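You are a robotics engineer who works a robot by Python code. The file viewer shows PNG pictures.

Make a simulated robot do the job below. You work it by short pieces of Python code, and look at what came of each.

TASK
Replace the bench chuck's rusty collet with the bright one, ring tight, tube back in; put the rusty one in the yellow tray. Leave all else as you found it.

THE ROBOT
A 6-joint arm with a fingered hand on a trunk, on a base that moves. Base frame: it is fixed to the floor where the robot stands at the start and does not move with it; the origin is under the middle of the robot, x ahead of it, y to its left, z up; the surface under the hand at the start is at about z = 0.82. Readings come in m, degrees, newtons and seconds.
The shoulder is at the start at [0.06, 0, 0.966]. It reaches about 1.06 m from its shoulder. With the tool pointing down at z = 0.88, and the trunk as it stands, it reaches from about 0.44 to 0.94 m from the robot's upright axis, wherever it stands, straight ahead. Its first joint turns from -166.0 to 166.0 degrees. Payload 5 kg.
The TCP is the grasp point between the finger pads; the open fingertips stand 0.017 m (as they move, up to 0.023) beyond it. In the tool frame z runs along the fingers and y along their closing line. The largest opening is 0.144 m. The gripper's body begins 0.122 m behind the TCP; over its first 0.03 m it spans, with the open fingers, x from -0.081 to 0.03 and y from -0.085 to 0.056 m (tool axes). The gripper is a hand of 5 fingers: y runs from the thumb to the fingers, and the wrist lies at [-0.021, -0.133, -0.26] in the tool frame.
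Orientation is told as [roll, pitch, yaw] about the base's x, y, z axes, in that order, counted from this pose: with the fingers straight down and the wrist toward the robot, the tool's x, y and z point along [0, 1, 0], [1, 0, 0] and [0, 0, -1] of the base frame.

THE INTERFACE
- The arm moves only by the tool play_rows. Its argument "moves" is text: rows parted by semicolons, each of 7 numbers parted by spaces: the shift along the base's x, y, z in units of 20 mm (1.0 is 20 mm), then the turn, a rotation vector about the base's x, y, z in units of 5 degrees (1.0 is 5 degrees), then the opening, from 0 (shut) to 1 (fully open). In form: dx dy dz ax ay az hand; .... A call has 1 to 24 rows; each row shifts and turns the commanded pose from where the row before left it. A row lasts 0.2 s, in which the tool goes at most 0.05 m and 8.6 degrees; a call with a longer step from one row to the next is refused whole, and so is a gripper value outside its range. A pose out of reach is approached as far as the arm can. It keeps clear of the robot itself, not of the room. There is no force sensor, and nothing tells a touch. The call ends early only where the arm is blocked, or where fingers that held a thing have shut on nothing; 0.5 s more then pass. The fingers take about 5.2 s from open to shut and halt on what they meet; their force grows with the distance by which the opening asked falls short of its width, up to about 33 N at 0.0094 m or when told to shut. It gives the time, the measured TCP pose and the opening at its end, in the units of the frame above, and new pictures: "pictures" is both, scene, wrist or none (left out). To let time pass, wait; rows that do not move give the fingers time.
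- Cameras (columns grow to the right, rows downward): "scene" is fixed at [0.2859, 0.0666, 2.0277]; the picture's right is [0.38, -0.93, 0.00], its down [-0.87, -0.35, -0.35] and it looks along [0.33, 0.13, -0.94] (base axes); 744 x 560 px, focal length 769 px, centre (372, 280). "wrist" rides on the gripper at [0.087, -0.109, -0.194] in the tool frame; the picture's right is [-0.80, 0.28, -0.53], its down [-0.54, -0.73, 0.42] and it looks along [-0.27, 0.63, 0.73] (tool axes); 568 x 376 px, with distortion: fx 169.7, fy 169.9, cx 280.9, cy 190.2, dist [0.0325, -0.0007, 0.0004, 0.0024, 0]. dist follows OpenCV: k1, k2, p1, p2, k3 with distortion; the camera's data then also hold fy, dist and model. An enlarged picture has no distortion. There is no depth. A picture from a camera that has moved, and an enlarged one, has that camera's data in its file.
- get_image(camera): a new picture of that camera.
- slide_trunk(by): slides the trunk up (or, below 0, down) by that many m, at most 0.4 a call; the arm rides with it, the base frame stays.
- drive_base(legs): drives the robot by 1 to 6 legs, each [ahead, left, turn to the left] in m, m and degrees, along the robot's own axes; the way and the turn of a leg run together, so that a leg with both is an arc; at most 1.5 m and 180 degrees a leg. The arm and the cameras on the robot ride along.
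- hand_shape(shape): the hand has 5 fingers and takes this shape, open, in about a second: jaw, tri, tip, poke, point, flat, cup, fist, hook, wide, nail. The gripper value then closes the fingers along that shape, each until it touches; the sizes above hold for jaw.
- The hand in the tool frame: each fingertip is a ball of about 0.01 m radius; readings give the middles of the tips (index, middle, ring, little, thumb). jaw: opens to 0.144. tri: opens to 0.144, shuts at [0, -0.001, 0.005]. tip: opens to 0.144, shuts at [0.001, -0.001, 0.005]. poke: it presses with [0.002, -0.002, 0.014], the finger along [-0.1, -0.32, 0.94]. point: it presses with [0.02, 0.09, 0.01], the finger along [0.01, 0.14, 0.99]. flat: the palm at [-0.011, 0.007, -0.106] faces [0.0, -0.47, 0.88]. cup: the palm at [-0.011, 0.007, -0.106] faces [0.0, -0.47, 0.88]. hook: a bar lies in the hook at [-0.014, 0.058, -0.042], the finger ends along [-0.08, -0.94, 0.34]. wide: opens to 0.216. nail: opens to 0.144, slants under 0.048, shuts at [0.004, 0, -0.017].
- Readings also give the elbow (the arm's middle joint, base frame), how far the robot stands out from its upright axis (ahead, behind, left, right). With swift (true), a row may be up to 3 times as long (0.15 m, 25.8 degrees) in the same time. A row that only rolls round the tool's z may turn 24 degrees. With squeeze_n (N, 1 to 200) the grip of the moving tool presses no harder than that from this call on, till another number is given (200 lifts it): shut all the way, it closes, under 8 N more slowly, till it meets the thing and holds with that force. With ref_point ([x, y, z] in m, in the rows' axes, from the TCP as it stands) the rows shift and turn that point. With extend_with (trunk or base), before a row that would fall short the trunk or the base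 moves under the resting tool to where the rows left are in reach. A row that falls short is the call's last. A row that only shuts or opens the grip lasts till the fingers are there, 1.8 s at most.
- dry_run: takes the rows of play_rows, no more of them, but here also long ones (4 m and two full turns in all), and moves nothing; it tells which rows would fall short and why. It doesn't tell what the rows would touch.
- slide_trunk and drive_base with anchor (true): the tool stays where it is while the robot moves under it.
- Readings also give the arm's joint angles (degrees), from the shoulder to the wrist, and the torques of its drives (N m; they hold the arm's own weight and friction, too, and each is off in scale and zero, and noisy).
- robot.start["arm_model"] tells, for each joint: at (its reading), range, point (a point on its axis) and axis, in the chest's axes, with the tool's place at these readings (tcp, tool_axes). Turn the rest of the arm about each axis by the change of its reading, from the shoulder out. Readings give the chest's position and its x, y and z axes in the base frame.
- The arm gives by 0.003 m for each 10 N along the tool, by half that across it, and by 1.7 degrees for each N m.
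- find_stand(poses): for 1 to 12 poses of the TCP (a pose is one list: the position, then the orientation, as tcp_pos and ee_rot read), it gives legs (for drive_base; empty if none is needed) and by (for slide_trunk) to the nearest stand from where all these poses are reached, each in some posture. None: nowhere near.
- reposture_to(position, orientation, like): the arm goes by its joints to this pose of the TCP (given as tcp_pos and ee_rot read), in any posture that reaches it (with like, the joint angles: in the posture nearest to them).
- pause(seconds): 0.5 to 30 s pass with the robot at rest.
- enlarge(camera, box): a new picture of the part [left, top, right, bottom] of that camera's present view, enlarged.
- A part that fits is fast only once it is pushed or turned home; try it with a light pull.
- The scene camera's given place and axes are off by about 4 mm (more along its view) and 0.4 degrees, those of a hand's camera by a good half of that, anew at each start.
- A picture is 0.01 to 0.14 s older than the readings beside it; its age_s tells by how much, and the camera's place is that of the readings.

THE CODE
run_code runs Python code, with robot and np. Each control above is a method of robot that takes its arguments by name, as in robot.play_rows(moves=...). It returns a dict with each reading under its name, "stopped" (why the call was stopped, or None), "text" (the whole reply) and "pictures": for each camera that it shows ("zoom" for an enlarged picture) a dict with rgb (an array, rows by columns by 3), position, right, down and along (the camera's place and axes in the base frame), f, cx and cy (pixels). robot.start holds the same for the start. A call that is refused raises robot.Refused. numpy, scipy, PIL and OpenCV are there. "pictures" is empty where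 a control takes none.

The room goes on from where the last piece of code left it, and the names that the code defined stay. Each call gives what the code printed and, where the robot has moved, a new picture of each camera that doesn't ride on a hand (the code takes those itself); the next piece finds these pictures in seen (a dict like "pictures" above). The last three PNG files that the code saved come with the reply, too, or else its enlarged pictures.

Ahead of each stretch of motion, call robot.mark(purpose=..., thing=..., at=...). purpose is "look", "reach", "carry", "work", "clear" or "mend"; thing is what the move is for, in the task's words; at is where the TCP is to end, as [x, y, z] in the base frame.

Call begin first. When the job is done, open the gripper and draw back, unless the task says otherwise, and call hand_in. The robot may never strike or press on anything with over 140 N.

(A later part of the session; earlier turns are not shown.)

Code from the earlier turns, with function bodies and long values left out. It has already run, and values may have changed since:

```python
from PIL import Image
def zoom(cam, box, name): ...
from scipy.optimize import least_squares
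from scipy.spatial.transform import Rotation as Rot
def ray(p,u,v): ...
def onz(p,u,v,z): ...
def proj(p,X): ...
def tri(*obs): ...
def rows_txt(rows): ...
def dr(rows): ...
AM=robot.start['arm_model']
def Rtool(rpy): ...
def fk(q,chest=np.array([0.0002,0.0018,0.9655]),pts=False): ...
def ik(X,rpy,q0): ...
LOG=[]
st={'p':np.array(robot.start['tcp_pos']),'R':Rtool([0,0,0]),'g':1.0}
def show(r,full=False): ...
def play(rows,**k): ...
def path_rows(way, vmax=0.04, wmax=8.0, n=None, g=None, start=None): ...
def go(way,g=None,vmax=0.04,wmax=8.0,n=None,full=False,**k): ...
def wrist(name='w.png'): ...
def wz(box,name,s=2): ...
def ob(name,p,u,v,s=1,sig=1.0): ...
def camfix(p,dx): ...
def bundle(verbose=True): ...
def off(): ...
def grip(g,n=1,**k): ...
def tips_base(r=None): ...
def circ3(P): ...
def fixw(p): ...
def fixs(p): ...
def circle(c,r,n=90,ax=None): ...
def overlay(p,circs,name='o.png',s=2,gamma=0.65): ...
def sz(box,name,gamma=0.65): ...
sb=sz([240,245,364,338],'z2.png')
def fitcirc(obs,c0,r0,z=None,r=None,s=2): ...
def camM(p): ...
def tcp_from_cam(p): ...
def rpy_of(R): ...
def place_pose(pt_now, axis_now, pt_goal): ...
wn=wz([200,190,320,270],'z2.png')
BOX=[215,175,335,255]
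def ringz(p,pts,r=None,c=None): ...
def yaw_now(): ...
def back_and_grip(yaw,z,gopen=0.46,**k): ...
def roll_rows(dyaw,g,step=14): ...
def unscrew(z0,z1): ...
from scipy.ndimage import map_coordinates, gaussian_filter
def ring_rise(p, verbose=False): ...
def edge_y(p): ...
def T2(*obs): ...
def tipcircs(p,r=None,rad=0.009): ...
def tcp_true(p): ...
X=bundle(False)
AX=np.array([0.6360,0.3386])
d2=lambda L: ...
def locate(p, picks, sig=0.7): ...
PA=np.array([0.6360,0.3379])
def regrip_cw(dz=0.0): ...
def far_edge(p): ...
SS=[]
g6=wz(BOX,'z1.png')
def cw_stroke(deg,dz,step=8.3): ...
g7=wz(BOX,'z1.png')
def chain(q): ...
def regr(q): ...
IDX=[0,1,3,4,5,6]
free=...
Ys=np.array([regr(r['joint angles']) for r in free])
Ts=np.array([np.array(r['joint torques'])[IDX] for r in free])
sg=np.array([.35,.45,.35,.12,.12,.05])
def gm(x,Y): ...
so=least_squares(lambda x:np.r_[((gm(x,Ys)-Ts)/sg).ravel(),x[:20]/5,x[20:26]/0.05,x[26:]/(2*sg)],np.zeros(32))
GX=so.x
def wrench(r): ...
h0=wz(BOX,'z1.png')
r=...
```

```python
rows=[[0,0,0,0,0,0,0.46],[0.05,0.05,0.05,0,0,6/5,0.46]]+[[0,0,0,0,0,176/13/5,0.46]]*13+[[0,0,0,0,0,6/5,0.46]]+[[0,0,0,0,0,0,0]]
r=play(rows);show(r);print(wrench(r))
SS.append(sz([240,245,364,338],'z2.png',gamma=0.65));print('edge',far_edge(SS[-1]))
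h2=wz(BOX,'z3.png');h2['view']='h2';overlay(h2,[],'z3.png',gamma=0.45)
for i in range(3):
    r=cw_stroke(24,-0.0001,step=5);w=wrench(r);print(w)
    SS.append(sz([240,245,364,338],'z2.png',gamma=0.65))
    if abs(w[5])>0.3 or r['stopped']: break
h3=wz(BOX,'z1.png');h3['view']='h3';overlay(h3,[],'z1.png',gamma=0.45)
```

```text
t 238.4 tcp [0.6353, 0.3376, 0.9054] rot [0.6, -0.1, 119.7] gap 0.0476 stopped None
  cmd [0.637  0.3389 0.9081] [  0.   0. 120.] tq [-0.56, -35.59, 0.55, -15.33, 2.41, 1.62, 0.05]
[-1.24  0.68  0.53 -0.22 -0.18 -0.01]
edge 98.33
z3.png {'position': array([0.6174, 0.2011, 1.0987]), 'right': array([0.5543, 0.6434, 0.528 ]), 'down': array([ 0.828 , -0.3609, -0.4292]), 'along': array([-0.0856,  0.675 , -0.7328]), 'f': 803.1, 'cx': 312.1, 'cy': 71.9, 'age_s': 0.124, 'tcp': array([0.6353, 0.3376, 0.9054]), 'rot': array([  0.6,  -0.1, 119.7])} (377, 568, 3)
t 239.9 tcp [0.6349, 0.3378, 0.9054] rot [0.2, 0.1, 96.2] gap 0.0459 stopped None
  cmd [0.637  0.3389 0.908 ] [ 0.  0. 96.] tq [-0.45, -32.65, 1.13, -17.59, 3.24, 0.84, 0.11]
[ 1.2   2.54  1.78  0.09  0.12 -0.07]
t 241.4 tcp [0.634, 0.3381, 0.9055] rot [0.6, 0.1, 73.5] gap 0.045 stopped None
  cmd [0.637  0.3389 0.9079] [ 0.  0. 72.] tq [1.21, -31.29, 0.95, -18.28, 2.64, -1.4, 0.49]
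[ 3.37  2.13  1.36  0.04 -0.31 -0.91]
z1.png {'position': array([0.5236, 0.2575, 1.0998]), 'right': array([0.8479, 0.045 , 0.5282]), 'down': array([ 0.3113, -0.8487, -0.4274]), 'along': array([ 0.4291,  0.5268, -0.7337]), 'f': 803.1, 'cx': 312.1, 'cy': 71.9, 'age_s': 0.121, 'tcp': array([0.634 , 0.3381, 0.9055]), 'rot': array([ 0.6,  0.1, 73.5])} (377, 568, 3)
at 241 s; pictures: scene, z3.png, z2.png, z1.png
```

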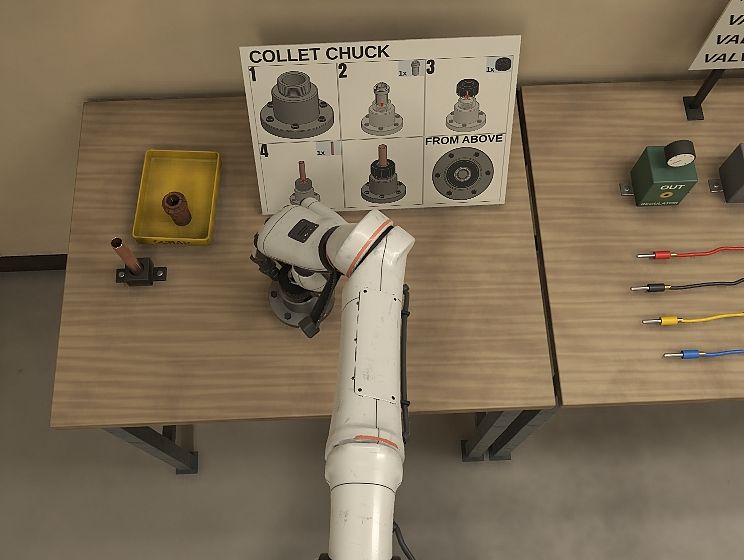

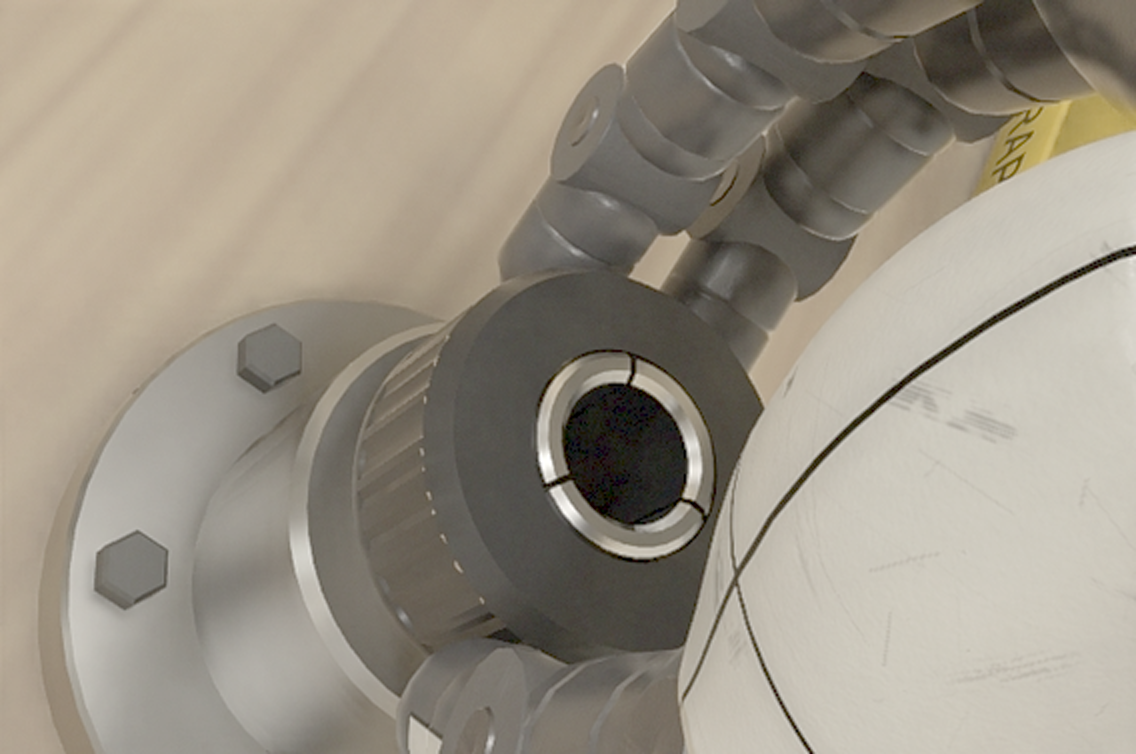

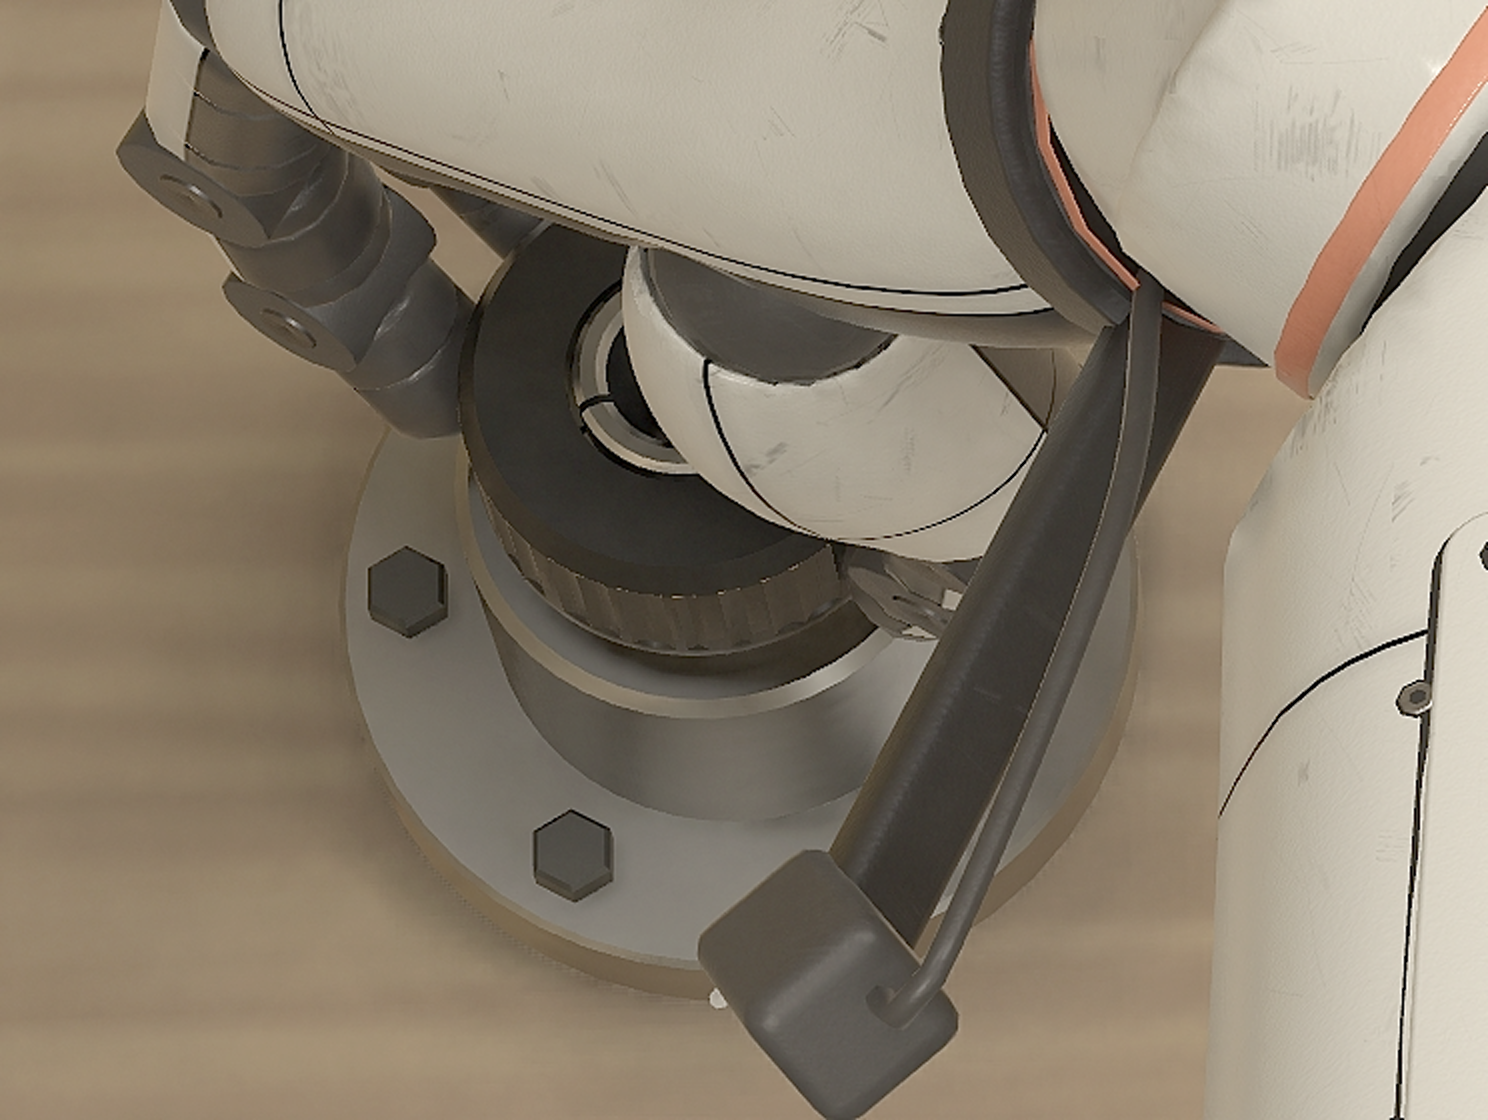

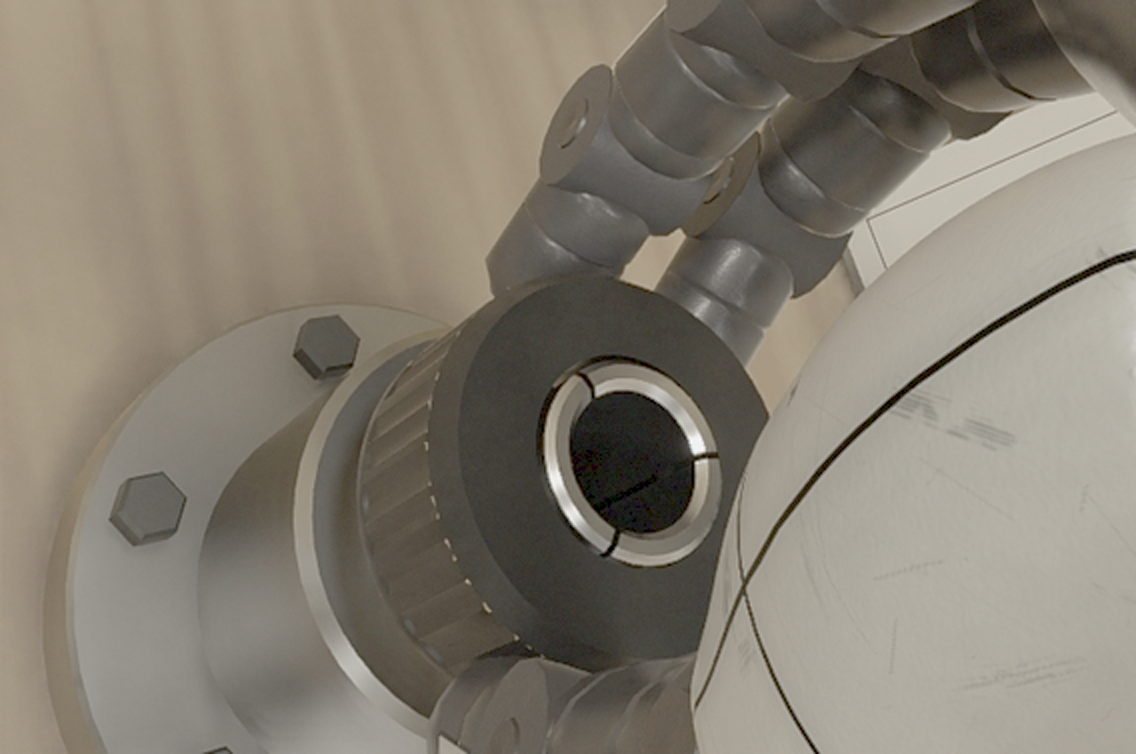

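```python
def knurl(p,a0=170,a1=255):
    q=fixs(p);c=(X['L']+X['R'])[:2]/2;im=p['rgb'].astype(float).mean(2)
    t=np.radians(np.arange(a0,a1,0.1));out=[]
    for z in np.linspace(0.914,0.885,90):
        uv=proj(q,np.c_[c[0]+0.0293*np.cos(t),c[1]+0.0293*np.sin(t),0*t+z]);out.append(map_coordinates(im,[uv[:,1],uv[:,0]],order=3))
    return np.array(out)
r=cw_stroke(12,0,step=3);print(wrench(r),r['fingertips'])
SS.append(sz([240,245,364,338],'z2.png',gamma=0.65))
K=np.vstack([knurl(p) for p in (sb,SS[-4],SS[-3],SS[-2],SS[-1])])
Image.fromarray(np.clip(K*3,0,255).astype(np.uint8)).save('z3.png')
h4=wz(BOX,'z1.png');h4['view']='h4';overlay(h4,[],'z1.png',gamma=0.45)
```

```text
t 242.9 tcp [0.6335, 0.339, 0.9034] rot [0.3, -0.5, 62.3] gap 0.0458 stopped None
  cmd [0.637  0.3389 0.9079] [ 0.  0. 60.] tq [3.43, -30.19, 0.67, -19.44, 2.03, -2.19, 0.88]
[ 4.33 -0.31  2.59  0.07 -0.09 -1.32] [[0.0131, 0.0331, 0.0047], [-0.0116, 0.0345, 0.0055], [-0.0361, -0.0066, -0.093], [-0.0529, -0.0073, -0.1002], [-0.0034, -0.0374, 0.0041]]
z1.png {'position': array([0.5067, 0.2822, 1.0983]), 'right': array([ 0.8377, -0.1229,  0.5321]), 'down': array([ 0.1424, -0.8915, -0.4299]), 'along': array([ 0.5272,  0.436 , -0.7294]), 'f': 803.1, 'cx': 312.1, 'cy': 71.9, 'age_s': 0.098, 'tcp': array([0.6335, 0.339 , 0.9034]), 'rot': array([ 0.3, -0.5, 62.3])} (377, 568, 3)
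at 243 s; pictures: scene, z2.png, z3.png, z1.png
```

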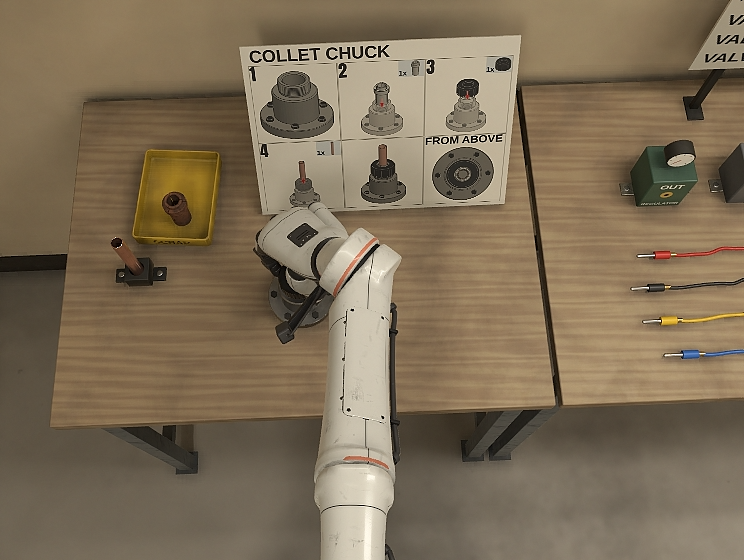

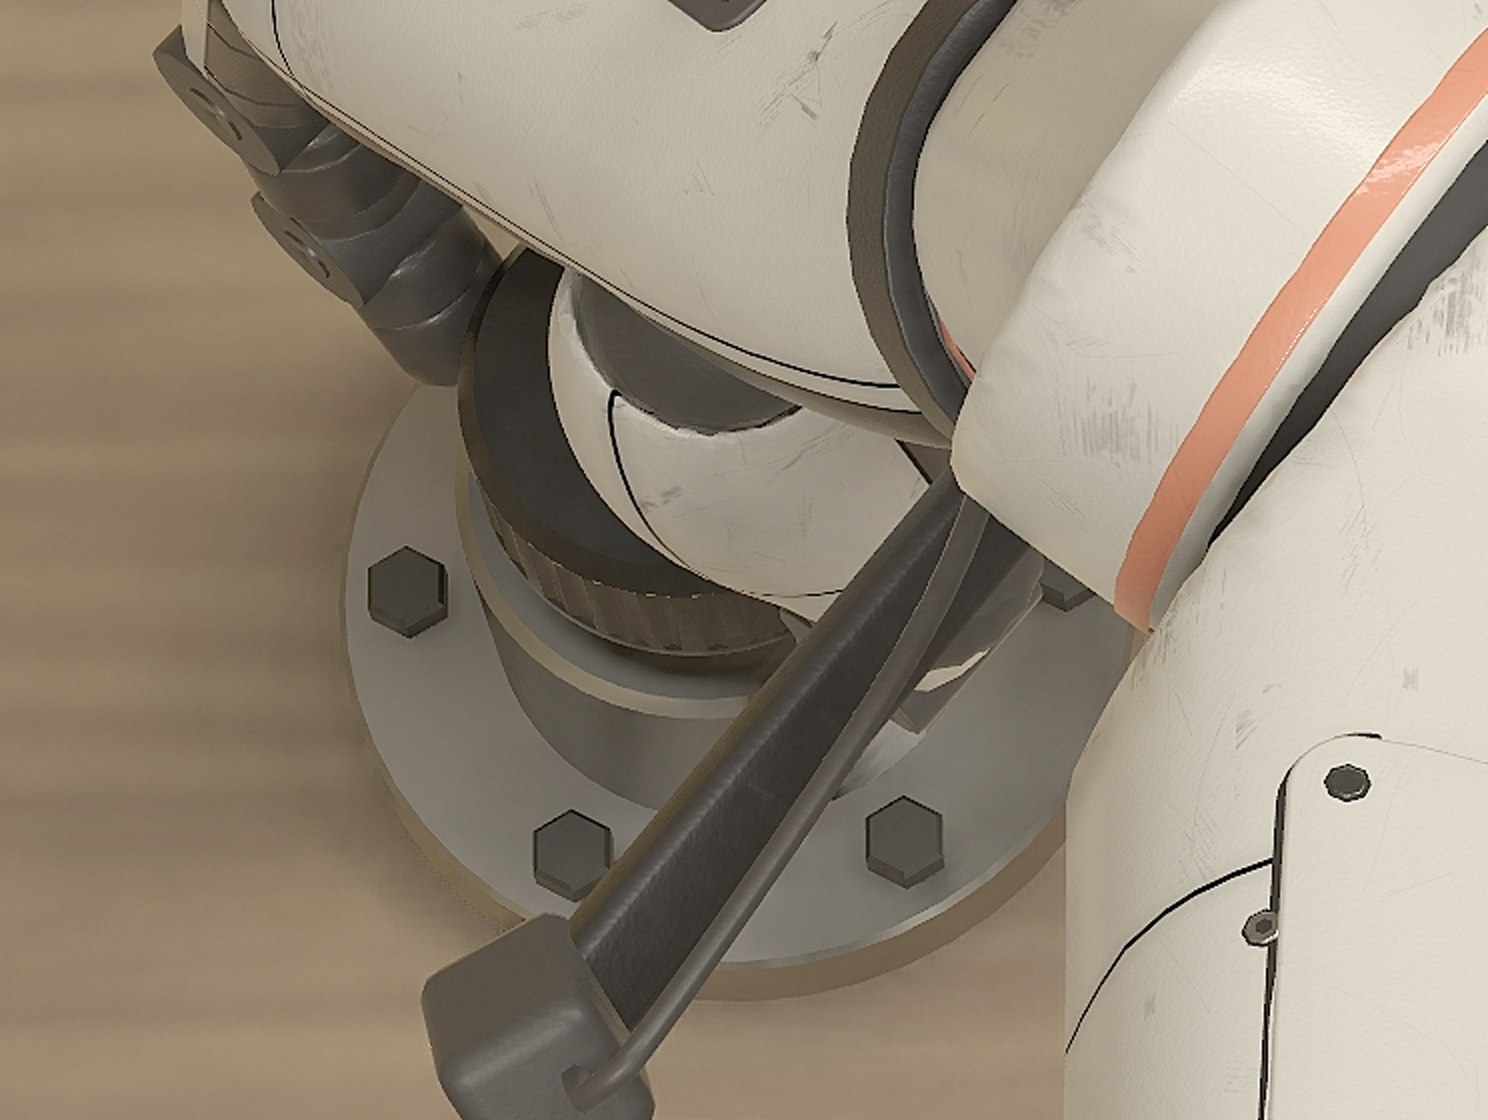

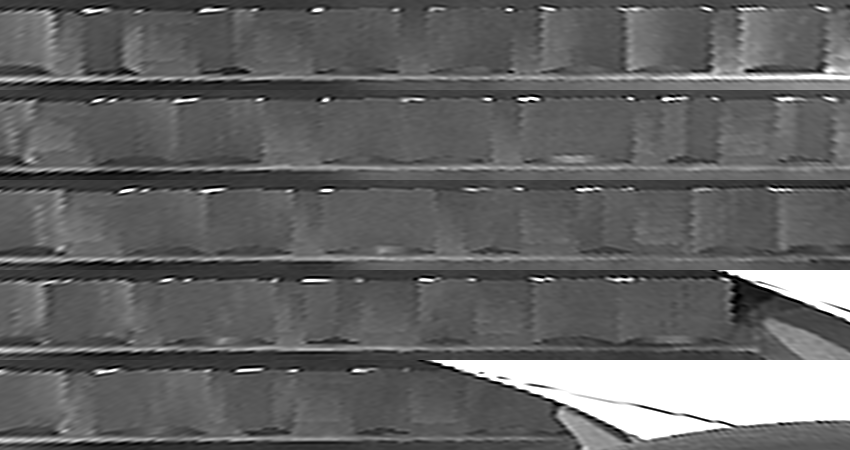

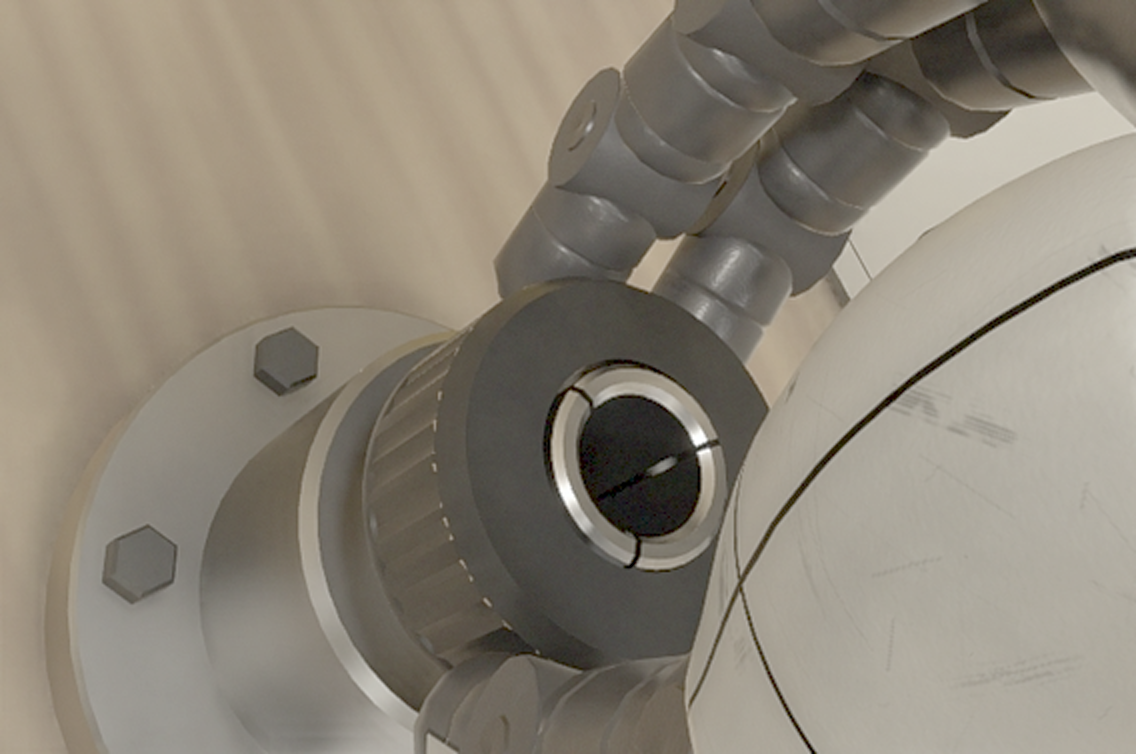

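```python
s_tube=sz([85,220,178,290],'z2.png',gamma=0.65)
robot.mark(purpose='clear',thing='ring',at=[*AX,0.95])
r=play([[0,0,0,0,0,0,0.46]]);show(r,True)
h5=wz(BOX,'z1.png');h5['view']='h5';overlay(h5,[],'z1.png',gamma=0.45);t,rr=tcp_true(h5);print(t,rr)
st['p']=(t+np.array(r['tcp_pos']))/2;st['R']=Rtool((rr+np.array(r['ee_rot']))/2)
RT=[0,-2,45];KP=np.array([0.5690,0.6055])
robot.mark(purpose='reach',thing='tube',at=[*KP,0.94])
rows=path_rows([(st['p']+[0,0,0.042],[0,0,60],0.015),([0.615,0.42,0.99],[0,-1,54]),([0.574,0.585,1.0],RT),([*KP,0.986],RT,0.014)],vmax=0.03)
for w in rows[5:]: w[6]=0.3
d=dr(rows)
if 'every row' in d['text']:
    r=play(rows);show(r,True)
    BOX3=[200,185,320,265]
    u0=wz(BOX3,'z1.png');u0['view']='u0';overlay(u0,[],'z1.png',gamma=0.55);print(tcp_true(u0))
    s_tight=sz([240,245,364,338],'z3.png')
```

```text
t 244.4 tcp [0.6351, 0.3385, 0.9061] rot [0.2, -0.3, 60.1] gap 0.0677 stopped None
  cmd [0.637  0.3389 0.9079] [ 0.  0. 60.] tq [0.75, -28.41, 0.52, -16.68, 1.42, -0.81, 0.03]
  tips [[0.0118, 0.0423, 0.0059], [-0.0117, 0.0439, 0.0049], [-0.0345, -0.0114, -0.081], [-0.0515, -0.0114, -0.0905], [-0.0002, -0.0452, 0.0048]] 
  q [-21.7, 22.1, 0.0, 89.2, 20.6, 50.1, -71.3] chest [0.0004, 0.0015, 0.9661]
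z1.png {'position': array([0.5071, 0.2855, 1.0995]), 'right': array([ 0.8309, -0.1553,  0.5343]), 'down': array([ 0.1084, -0.8967, -0.4293]), 'along': array([ 0.5457,  0.4146, -0.7282]), 'f': 803.1, 'cx': 312.1, 'cy': 71.9, 'age_s': 0.125, 'tcp': array([0.6351, 0.3385, 0.9061]), 'rot': array([ 0.2, -0.3, 60.1])} (377, 568, 3)
[0.6356 0.3376 0.9066] [ 0.1236 -0.4053 60.0479]
every row is in reach
fingertips at the last pose, as now bent (base frame): [[0.591, 0.645, 0.981], [0.608, 0.629, 0.982], [0.584, 0.572, 1.066], [0.596, 0.56, 1.075], [0.537, 0.574, 0.98]]
t 247.8 tcp [0.5682, 0.605, 0.985] rot [-0.1, -1.7, 44.9] gap 0.043 stopped None
  cmd [0.569  0.6055 0.986 ] [ 0. -2. 45.] tq [0.84, -34.85, 0.67, -17.61, -0.13, -2.47, 0.01]
  tips [[0.0117, 0.0304, 0.0051], [-0.0121, 0.0312, 0.0062], [-0.0359, -0.0091, -0.0793], [-0.0521, -0.0108, -0.088], [-0.0004, -0.0327, 0.0039]] 
  q [-49.2, 34.8, 0.0, 59.4, -18.3, 55.0, -8.6] chest [0.0019, 0.0023, 0.9664]
z1.png {'position': array([0.4274, 0.5868, 1.1746]), 'right': array([ 0.7522, -0.3731,  0.5432]), 'down': array([-0.1219, -0.8888, -0.4418]), 'along': array([ 0.6476,  0.2661, -0.714 ]), 'f': 804.6, 'cx': 382.7, 'cy': 24.5, 'age_s': 0.127, 'tcp': array([0.5682, 0.605 , 0.985 ]), 'rot': array([-0.1, -1.7, 44.9])} (377, 568, 3)
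(array([0.5684, 0.6058, 0.9844]), array([-0.1104, -1.5805, 44.9172]))
at 248 s; pictures: scene, z2.png, z1.png, z3.png
```

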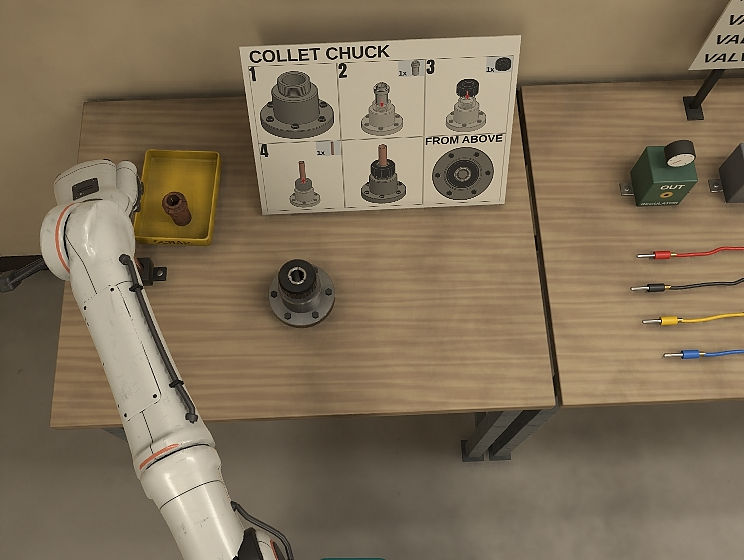

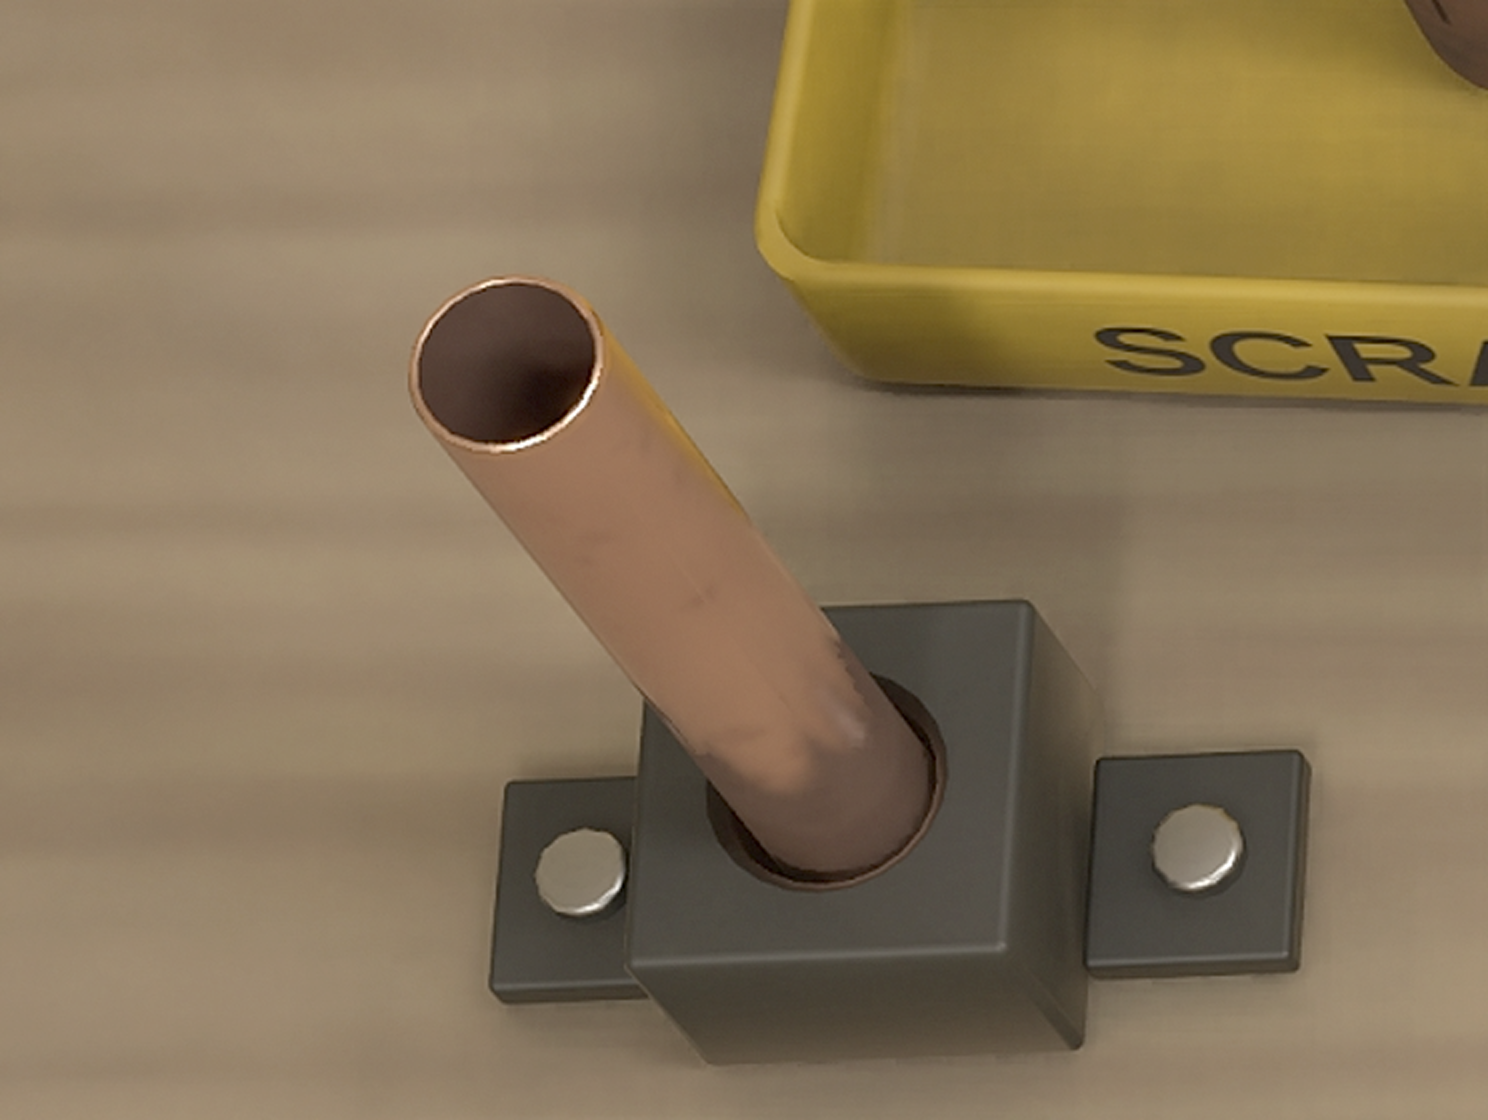

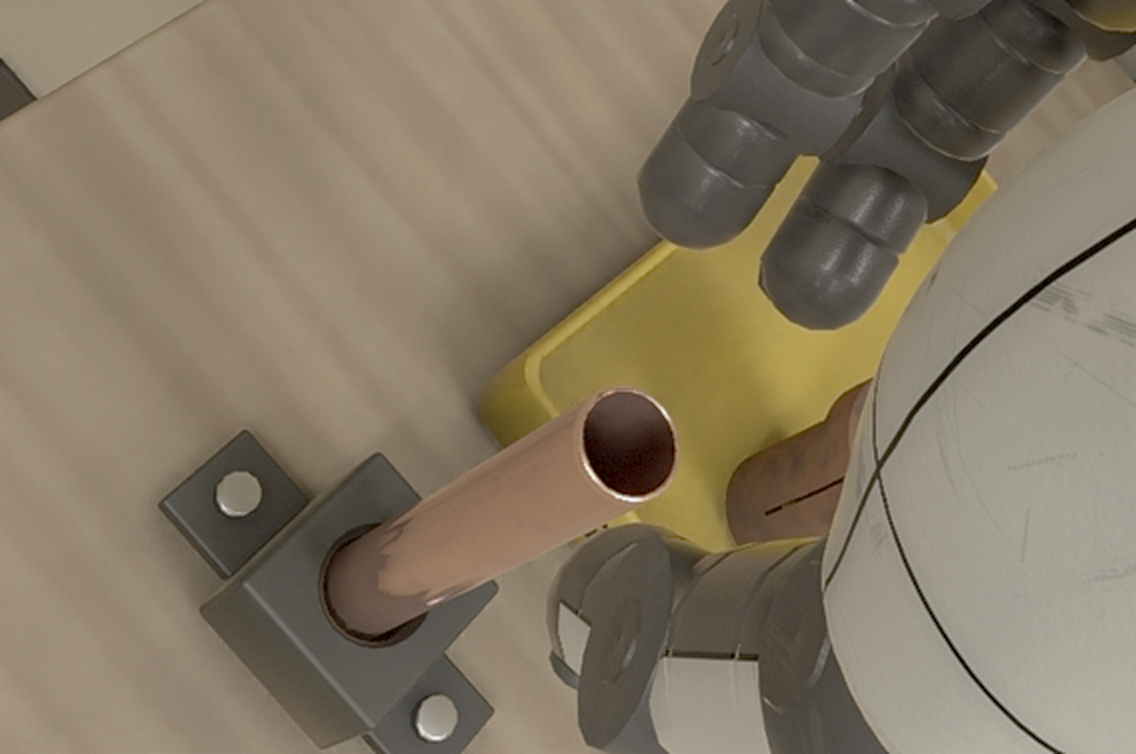

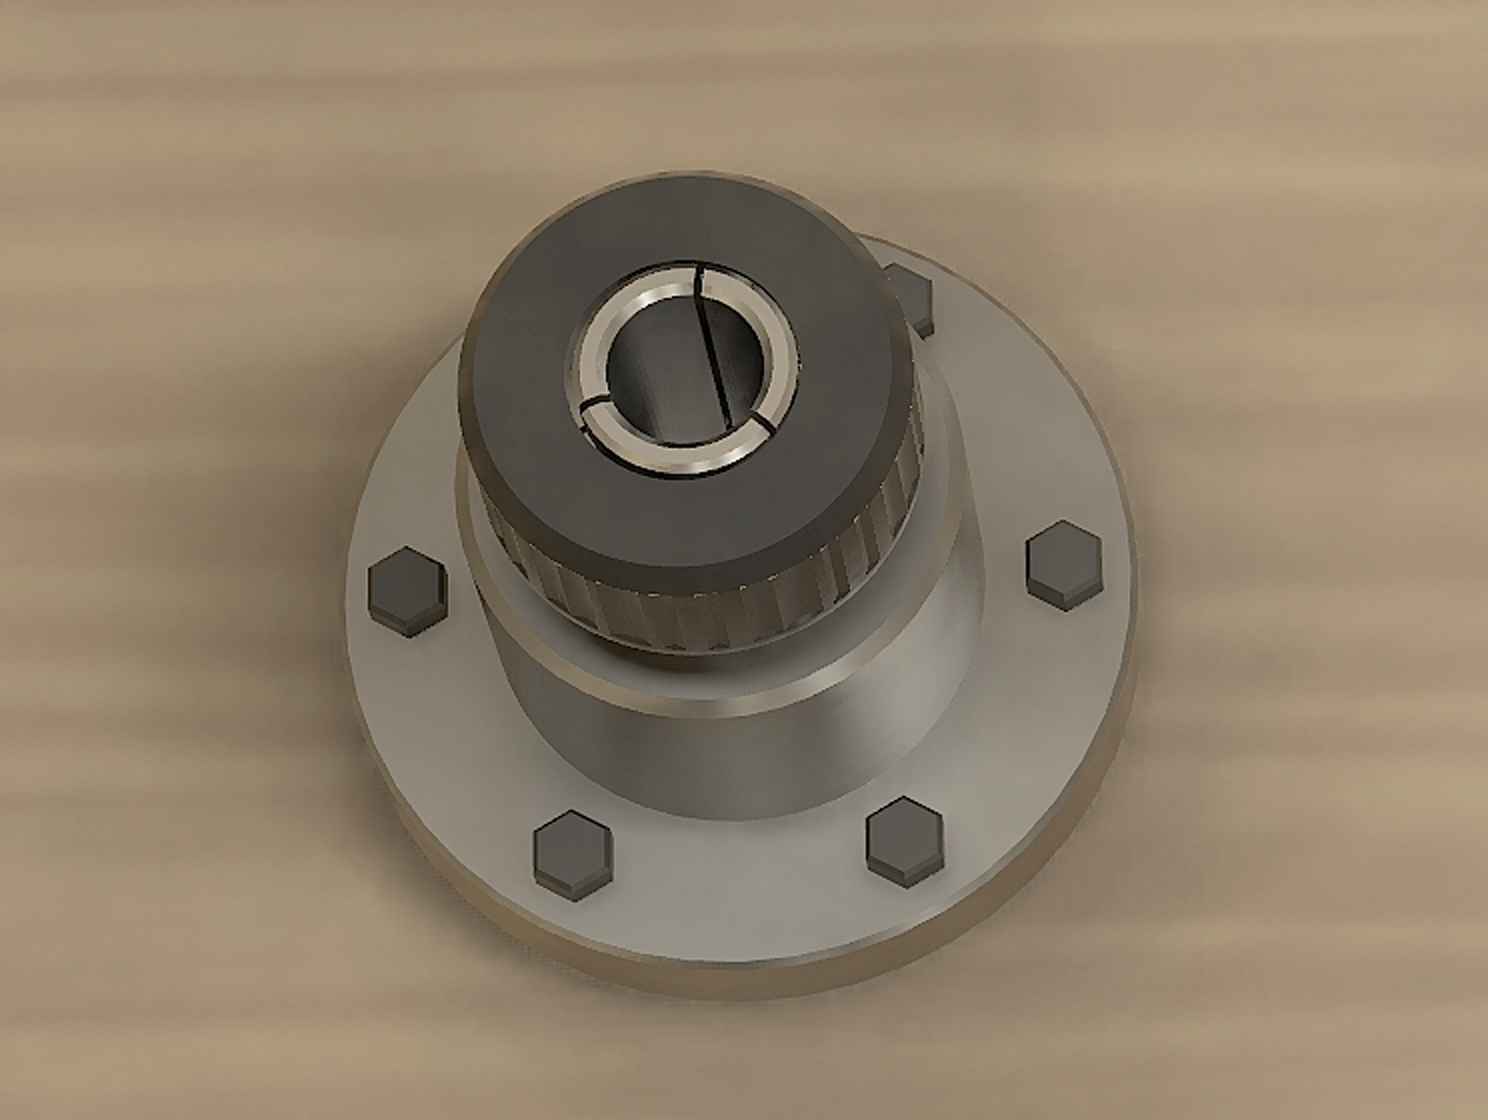

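```python
print('edge',far_edge(sb),far_edge(s_tight))
t,rr=locate(u0,dict(b1=(379,454),b4=(243,581),b3=(369,729),b2=(498,587),scr=(438,717),scl=(239,493)),sig=1.0)
tt=fitcirc([(s_tube,[(408,370),(440,303),(512,274),(580,295),(606,358),(572,424),(500,454),(435,430)]),(u0,[(578,440),(590,402),(622,387),(660,403),(680,450),(667,488),(637,503),(597,485)])],[0.569,0.606,0.96],0.009);print('tube top',tt)
print(fitcirc([(s_tube,[(408,370),(440,303),(512,274),(580,295),(606,358),(572,424),(500,454),(435,430)]),(wn,[(537,400),(549,364),(583,349),(620,364),(641,410),(628,448),(597,463),(557,445)])],[0.569,0.606,0.96],0.009))
st['p']=t.copy();st['R']=Rtool([-0.1,-1.75,44.9])
c=0.8*tt[0][:2]+0.2*X['bore'][:2];print(c)
assert np.linalg.norm(c-KP)<0.004
G=np.array([c[0]-0.0003,c[1]-0.0003,tt[0][2]-0.02])
robot.mark(purpose='reach',thing='tube',at=list(G))
rows=path_rows([(G,RT)],vmax=0.012,g=0.24)+[[0,0,0,0,0,0,0.24],[0,0,0,0,0,0,0]]
r=play(rows,squeeze_n=22);show(r,True);print(circ3(tips_base()),wrench(r))
u1=wz(BOX3,'z1.png');u1['view']='u1';overlay(u1,[],'z1.png',gamma=0.55);print(tcp_true(u1))
```

```text
edge 94.11 95.07
locate chi2 6.1 [ 0.0001 -0.0005  0.      0.0007  0.0001  0.    ]
  true tcp (array([0.5687, 0.6063, 0.9847]), array([-0.1013, -1.6153, 44.9359])) read [0.5682 0.605  0.985 ] cmd [0.569  0.6055 0.986 ]
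tube top (array([0.5696, 0.6055, 0.9547, 0.0093]), 0.00015)
(array([0.5697, 0.6059, 0.954 , 0.0094]), 0.00016)
[0.5695 0.6055]
t 251.0 tcp [0.5683, 0.6047, 0.9349] rot [0.0, -1.7, 44.9] gap 0.009 stopped None
  cmd [0.5692 0.6052 0.9347] [ 0. -2. 45.] tq [0.46, -34.9, 0.27, -18.03, -0.12, -2.49, 0.02]
  tips [[0.0129, 0.0116, 0.0057], [-0.013, 0.0138, 0.0042], [-0.0352, -0.0093, -0.0855], [-0.0511, -0.0091, -0.0942], [0.0008, -0.0163, 0.0034]] 
  q [-49.1, 35.1, 0.0, 66.0, -16.3, 46.8, -5.7] chest [0.0019, 0.0023, 0.9663]
(array([0.5699, 0.6048]), np.float64(0.017478810751670345)) [-0.68 -0.79  0.75  0.12 -0.08 -0.01]
z1.png {'position': array([0.4281, 0.5859, 1.1255]), 'right': array([ 0.7521, -0.3747,  0.5422]), 'down': array([-0.1213, -0.8873, -0.4449]), 'along': array([ 0.6478,  0.2688, -0.7128]), 'f': 804.6, 'cx': 382.7, 'cy': 24.5, 'age_s': 0.114, 'tcp': array([0.5683, 0.6047, 0.9349]), 'rot': array([ 0. , -1.7, 44.9])} (377, 568, 3)
(array([0.5692, 0.6056, 0.9354]), array([ 0.0123, -1.7378, 44.9367]))
at 251 s; pictures: scene, z1.png
```

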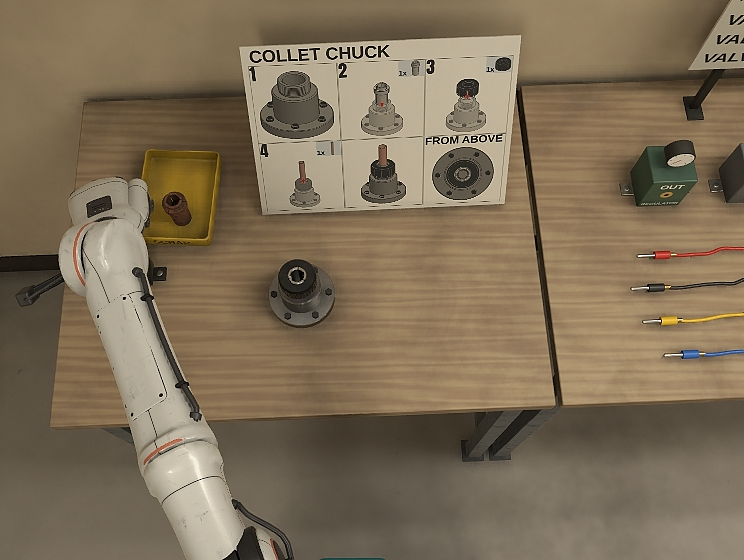

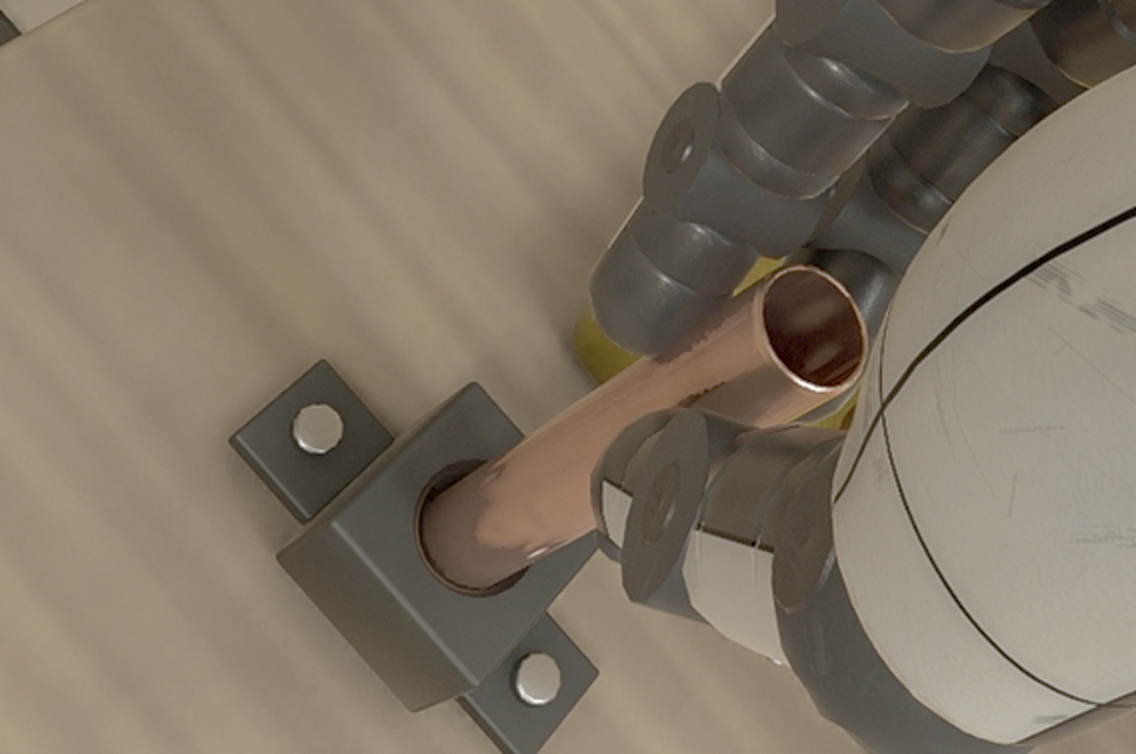

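```python
p=st['p'].copy();RU=[0,-2,105]
robot.mark(purpose='carry',thing='tube',at=[*AX,0.955])
rows=path_rows([(p+[0,0,0.038],RT,0.009),([0.578,0.57,1.02],[0,-2,50],0.022),([0.61,0.44,1.055],[0,-2,78]),([0.634,0.347,1.055],[0,-2,103]),([*AX,1.039],RU,0.009)],vmax=0.028)
print(len(rows));d=dr(rows)
if 'every row' in d['text']:
    r=play(rows);show(r,True);print(circ3(tips_base()),wrench(r))
    BOX4=[203,200,303,266]
    u2=wz(BOX4,'z1.png');u2['view']='u2';overlay(u2,[],'z1.png',gamma=0.6);print(tcp_true(u2))
    SB4=[250,228,343,298]
    s11=sz(SB4,'z2.png')
    for n in ('L','LL','LR','R'): print(n,(proj(fixw(u2),X[n])+.5)*2-.5)
```

```text
19
every row is in reach
fingertips at the last pose, as now bent (base frame): [[0.62, 0.346, 1.034], [0.645, 0.355, 1.035], [0.673, 0.335, 1.124], [0.689, 0.339, 1.133], [0.64, 0.323, 1.036]]
t 255.6 tcp [0.637, 0.3384, 1.0395] rot [0.2, -2.1, 105.2] gap 0.0079 stopped None
  cmd [0.636  0.3386 1.039 ] [ -0.  -2. 105.] tq [-0.07, -33.4, 0.97, -15.66, 2.39, 1.15, -0.09]
  tips [[0.0127, 0.0103, 0.0058], [-0.012, 0.0145, 0.0056], [-0.0354, -0.0061, -0.093], [-0.0515, -0.008, -0.0999], [-0.0001, -0.016, 0.0045]] 
  q [-17.9, 41.5, 0.0, 41.2, 0.8, 115.4, -121.6] chest [0.001, 0.0001, 0.9665]
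(array([0.6382, 0.3399]), np.float64(0.017064876403406235)) [-0.96 -0.09 -0.49 -0.11 -0.08  0.14]
z1.png {'position': array([0.585 , 0.2041, 1.229 ]), 'right': array([0.7017, 0.4653, 0.5397]), 'down': array([ 0.7077, -0.5431, -0.452 ]), 'along': array([ 0.0827,  0.699 , -0.7103]), 'f': 967.3, 'cx': 442.3, 'cy': -53.6, 'age_s': 0.128, 'tcp': array([0.637 , 0.3384, 1.0395]), 'rot': array([  0.2,  -2.1, 105.2])} (377, 568, 3)
(array([0.6365, 0.3373, 1.0391]), array([  0.3119,  -2.0799, 105.2271]))
L [[361.7655 383.5212]]
LL [[139.5129 427.8035]]
LR [[ 48.2826 668.14  ]]
R [[214.6481 856.4071]]
at 256 s; pictures: scene, z1.png, z2.png
```

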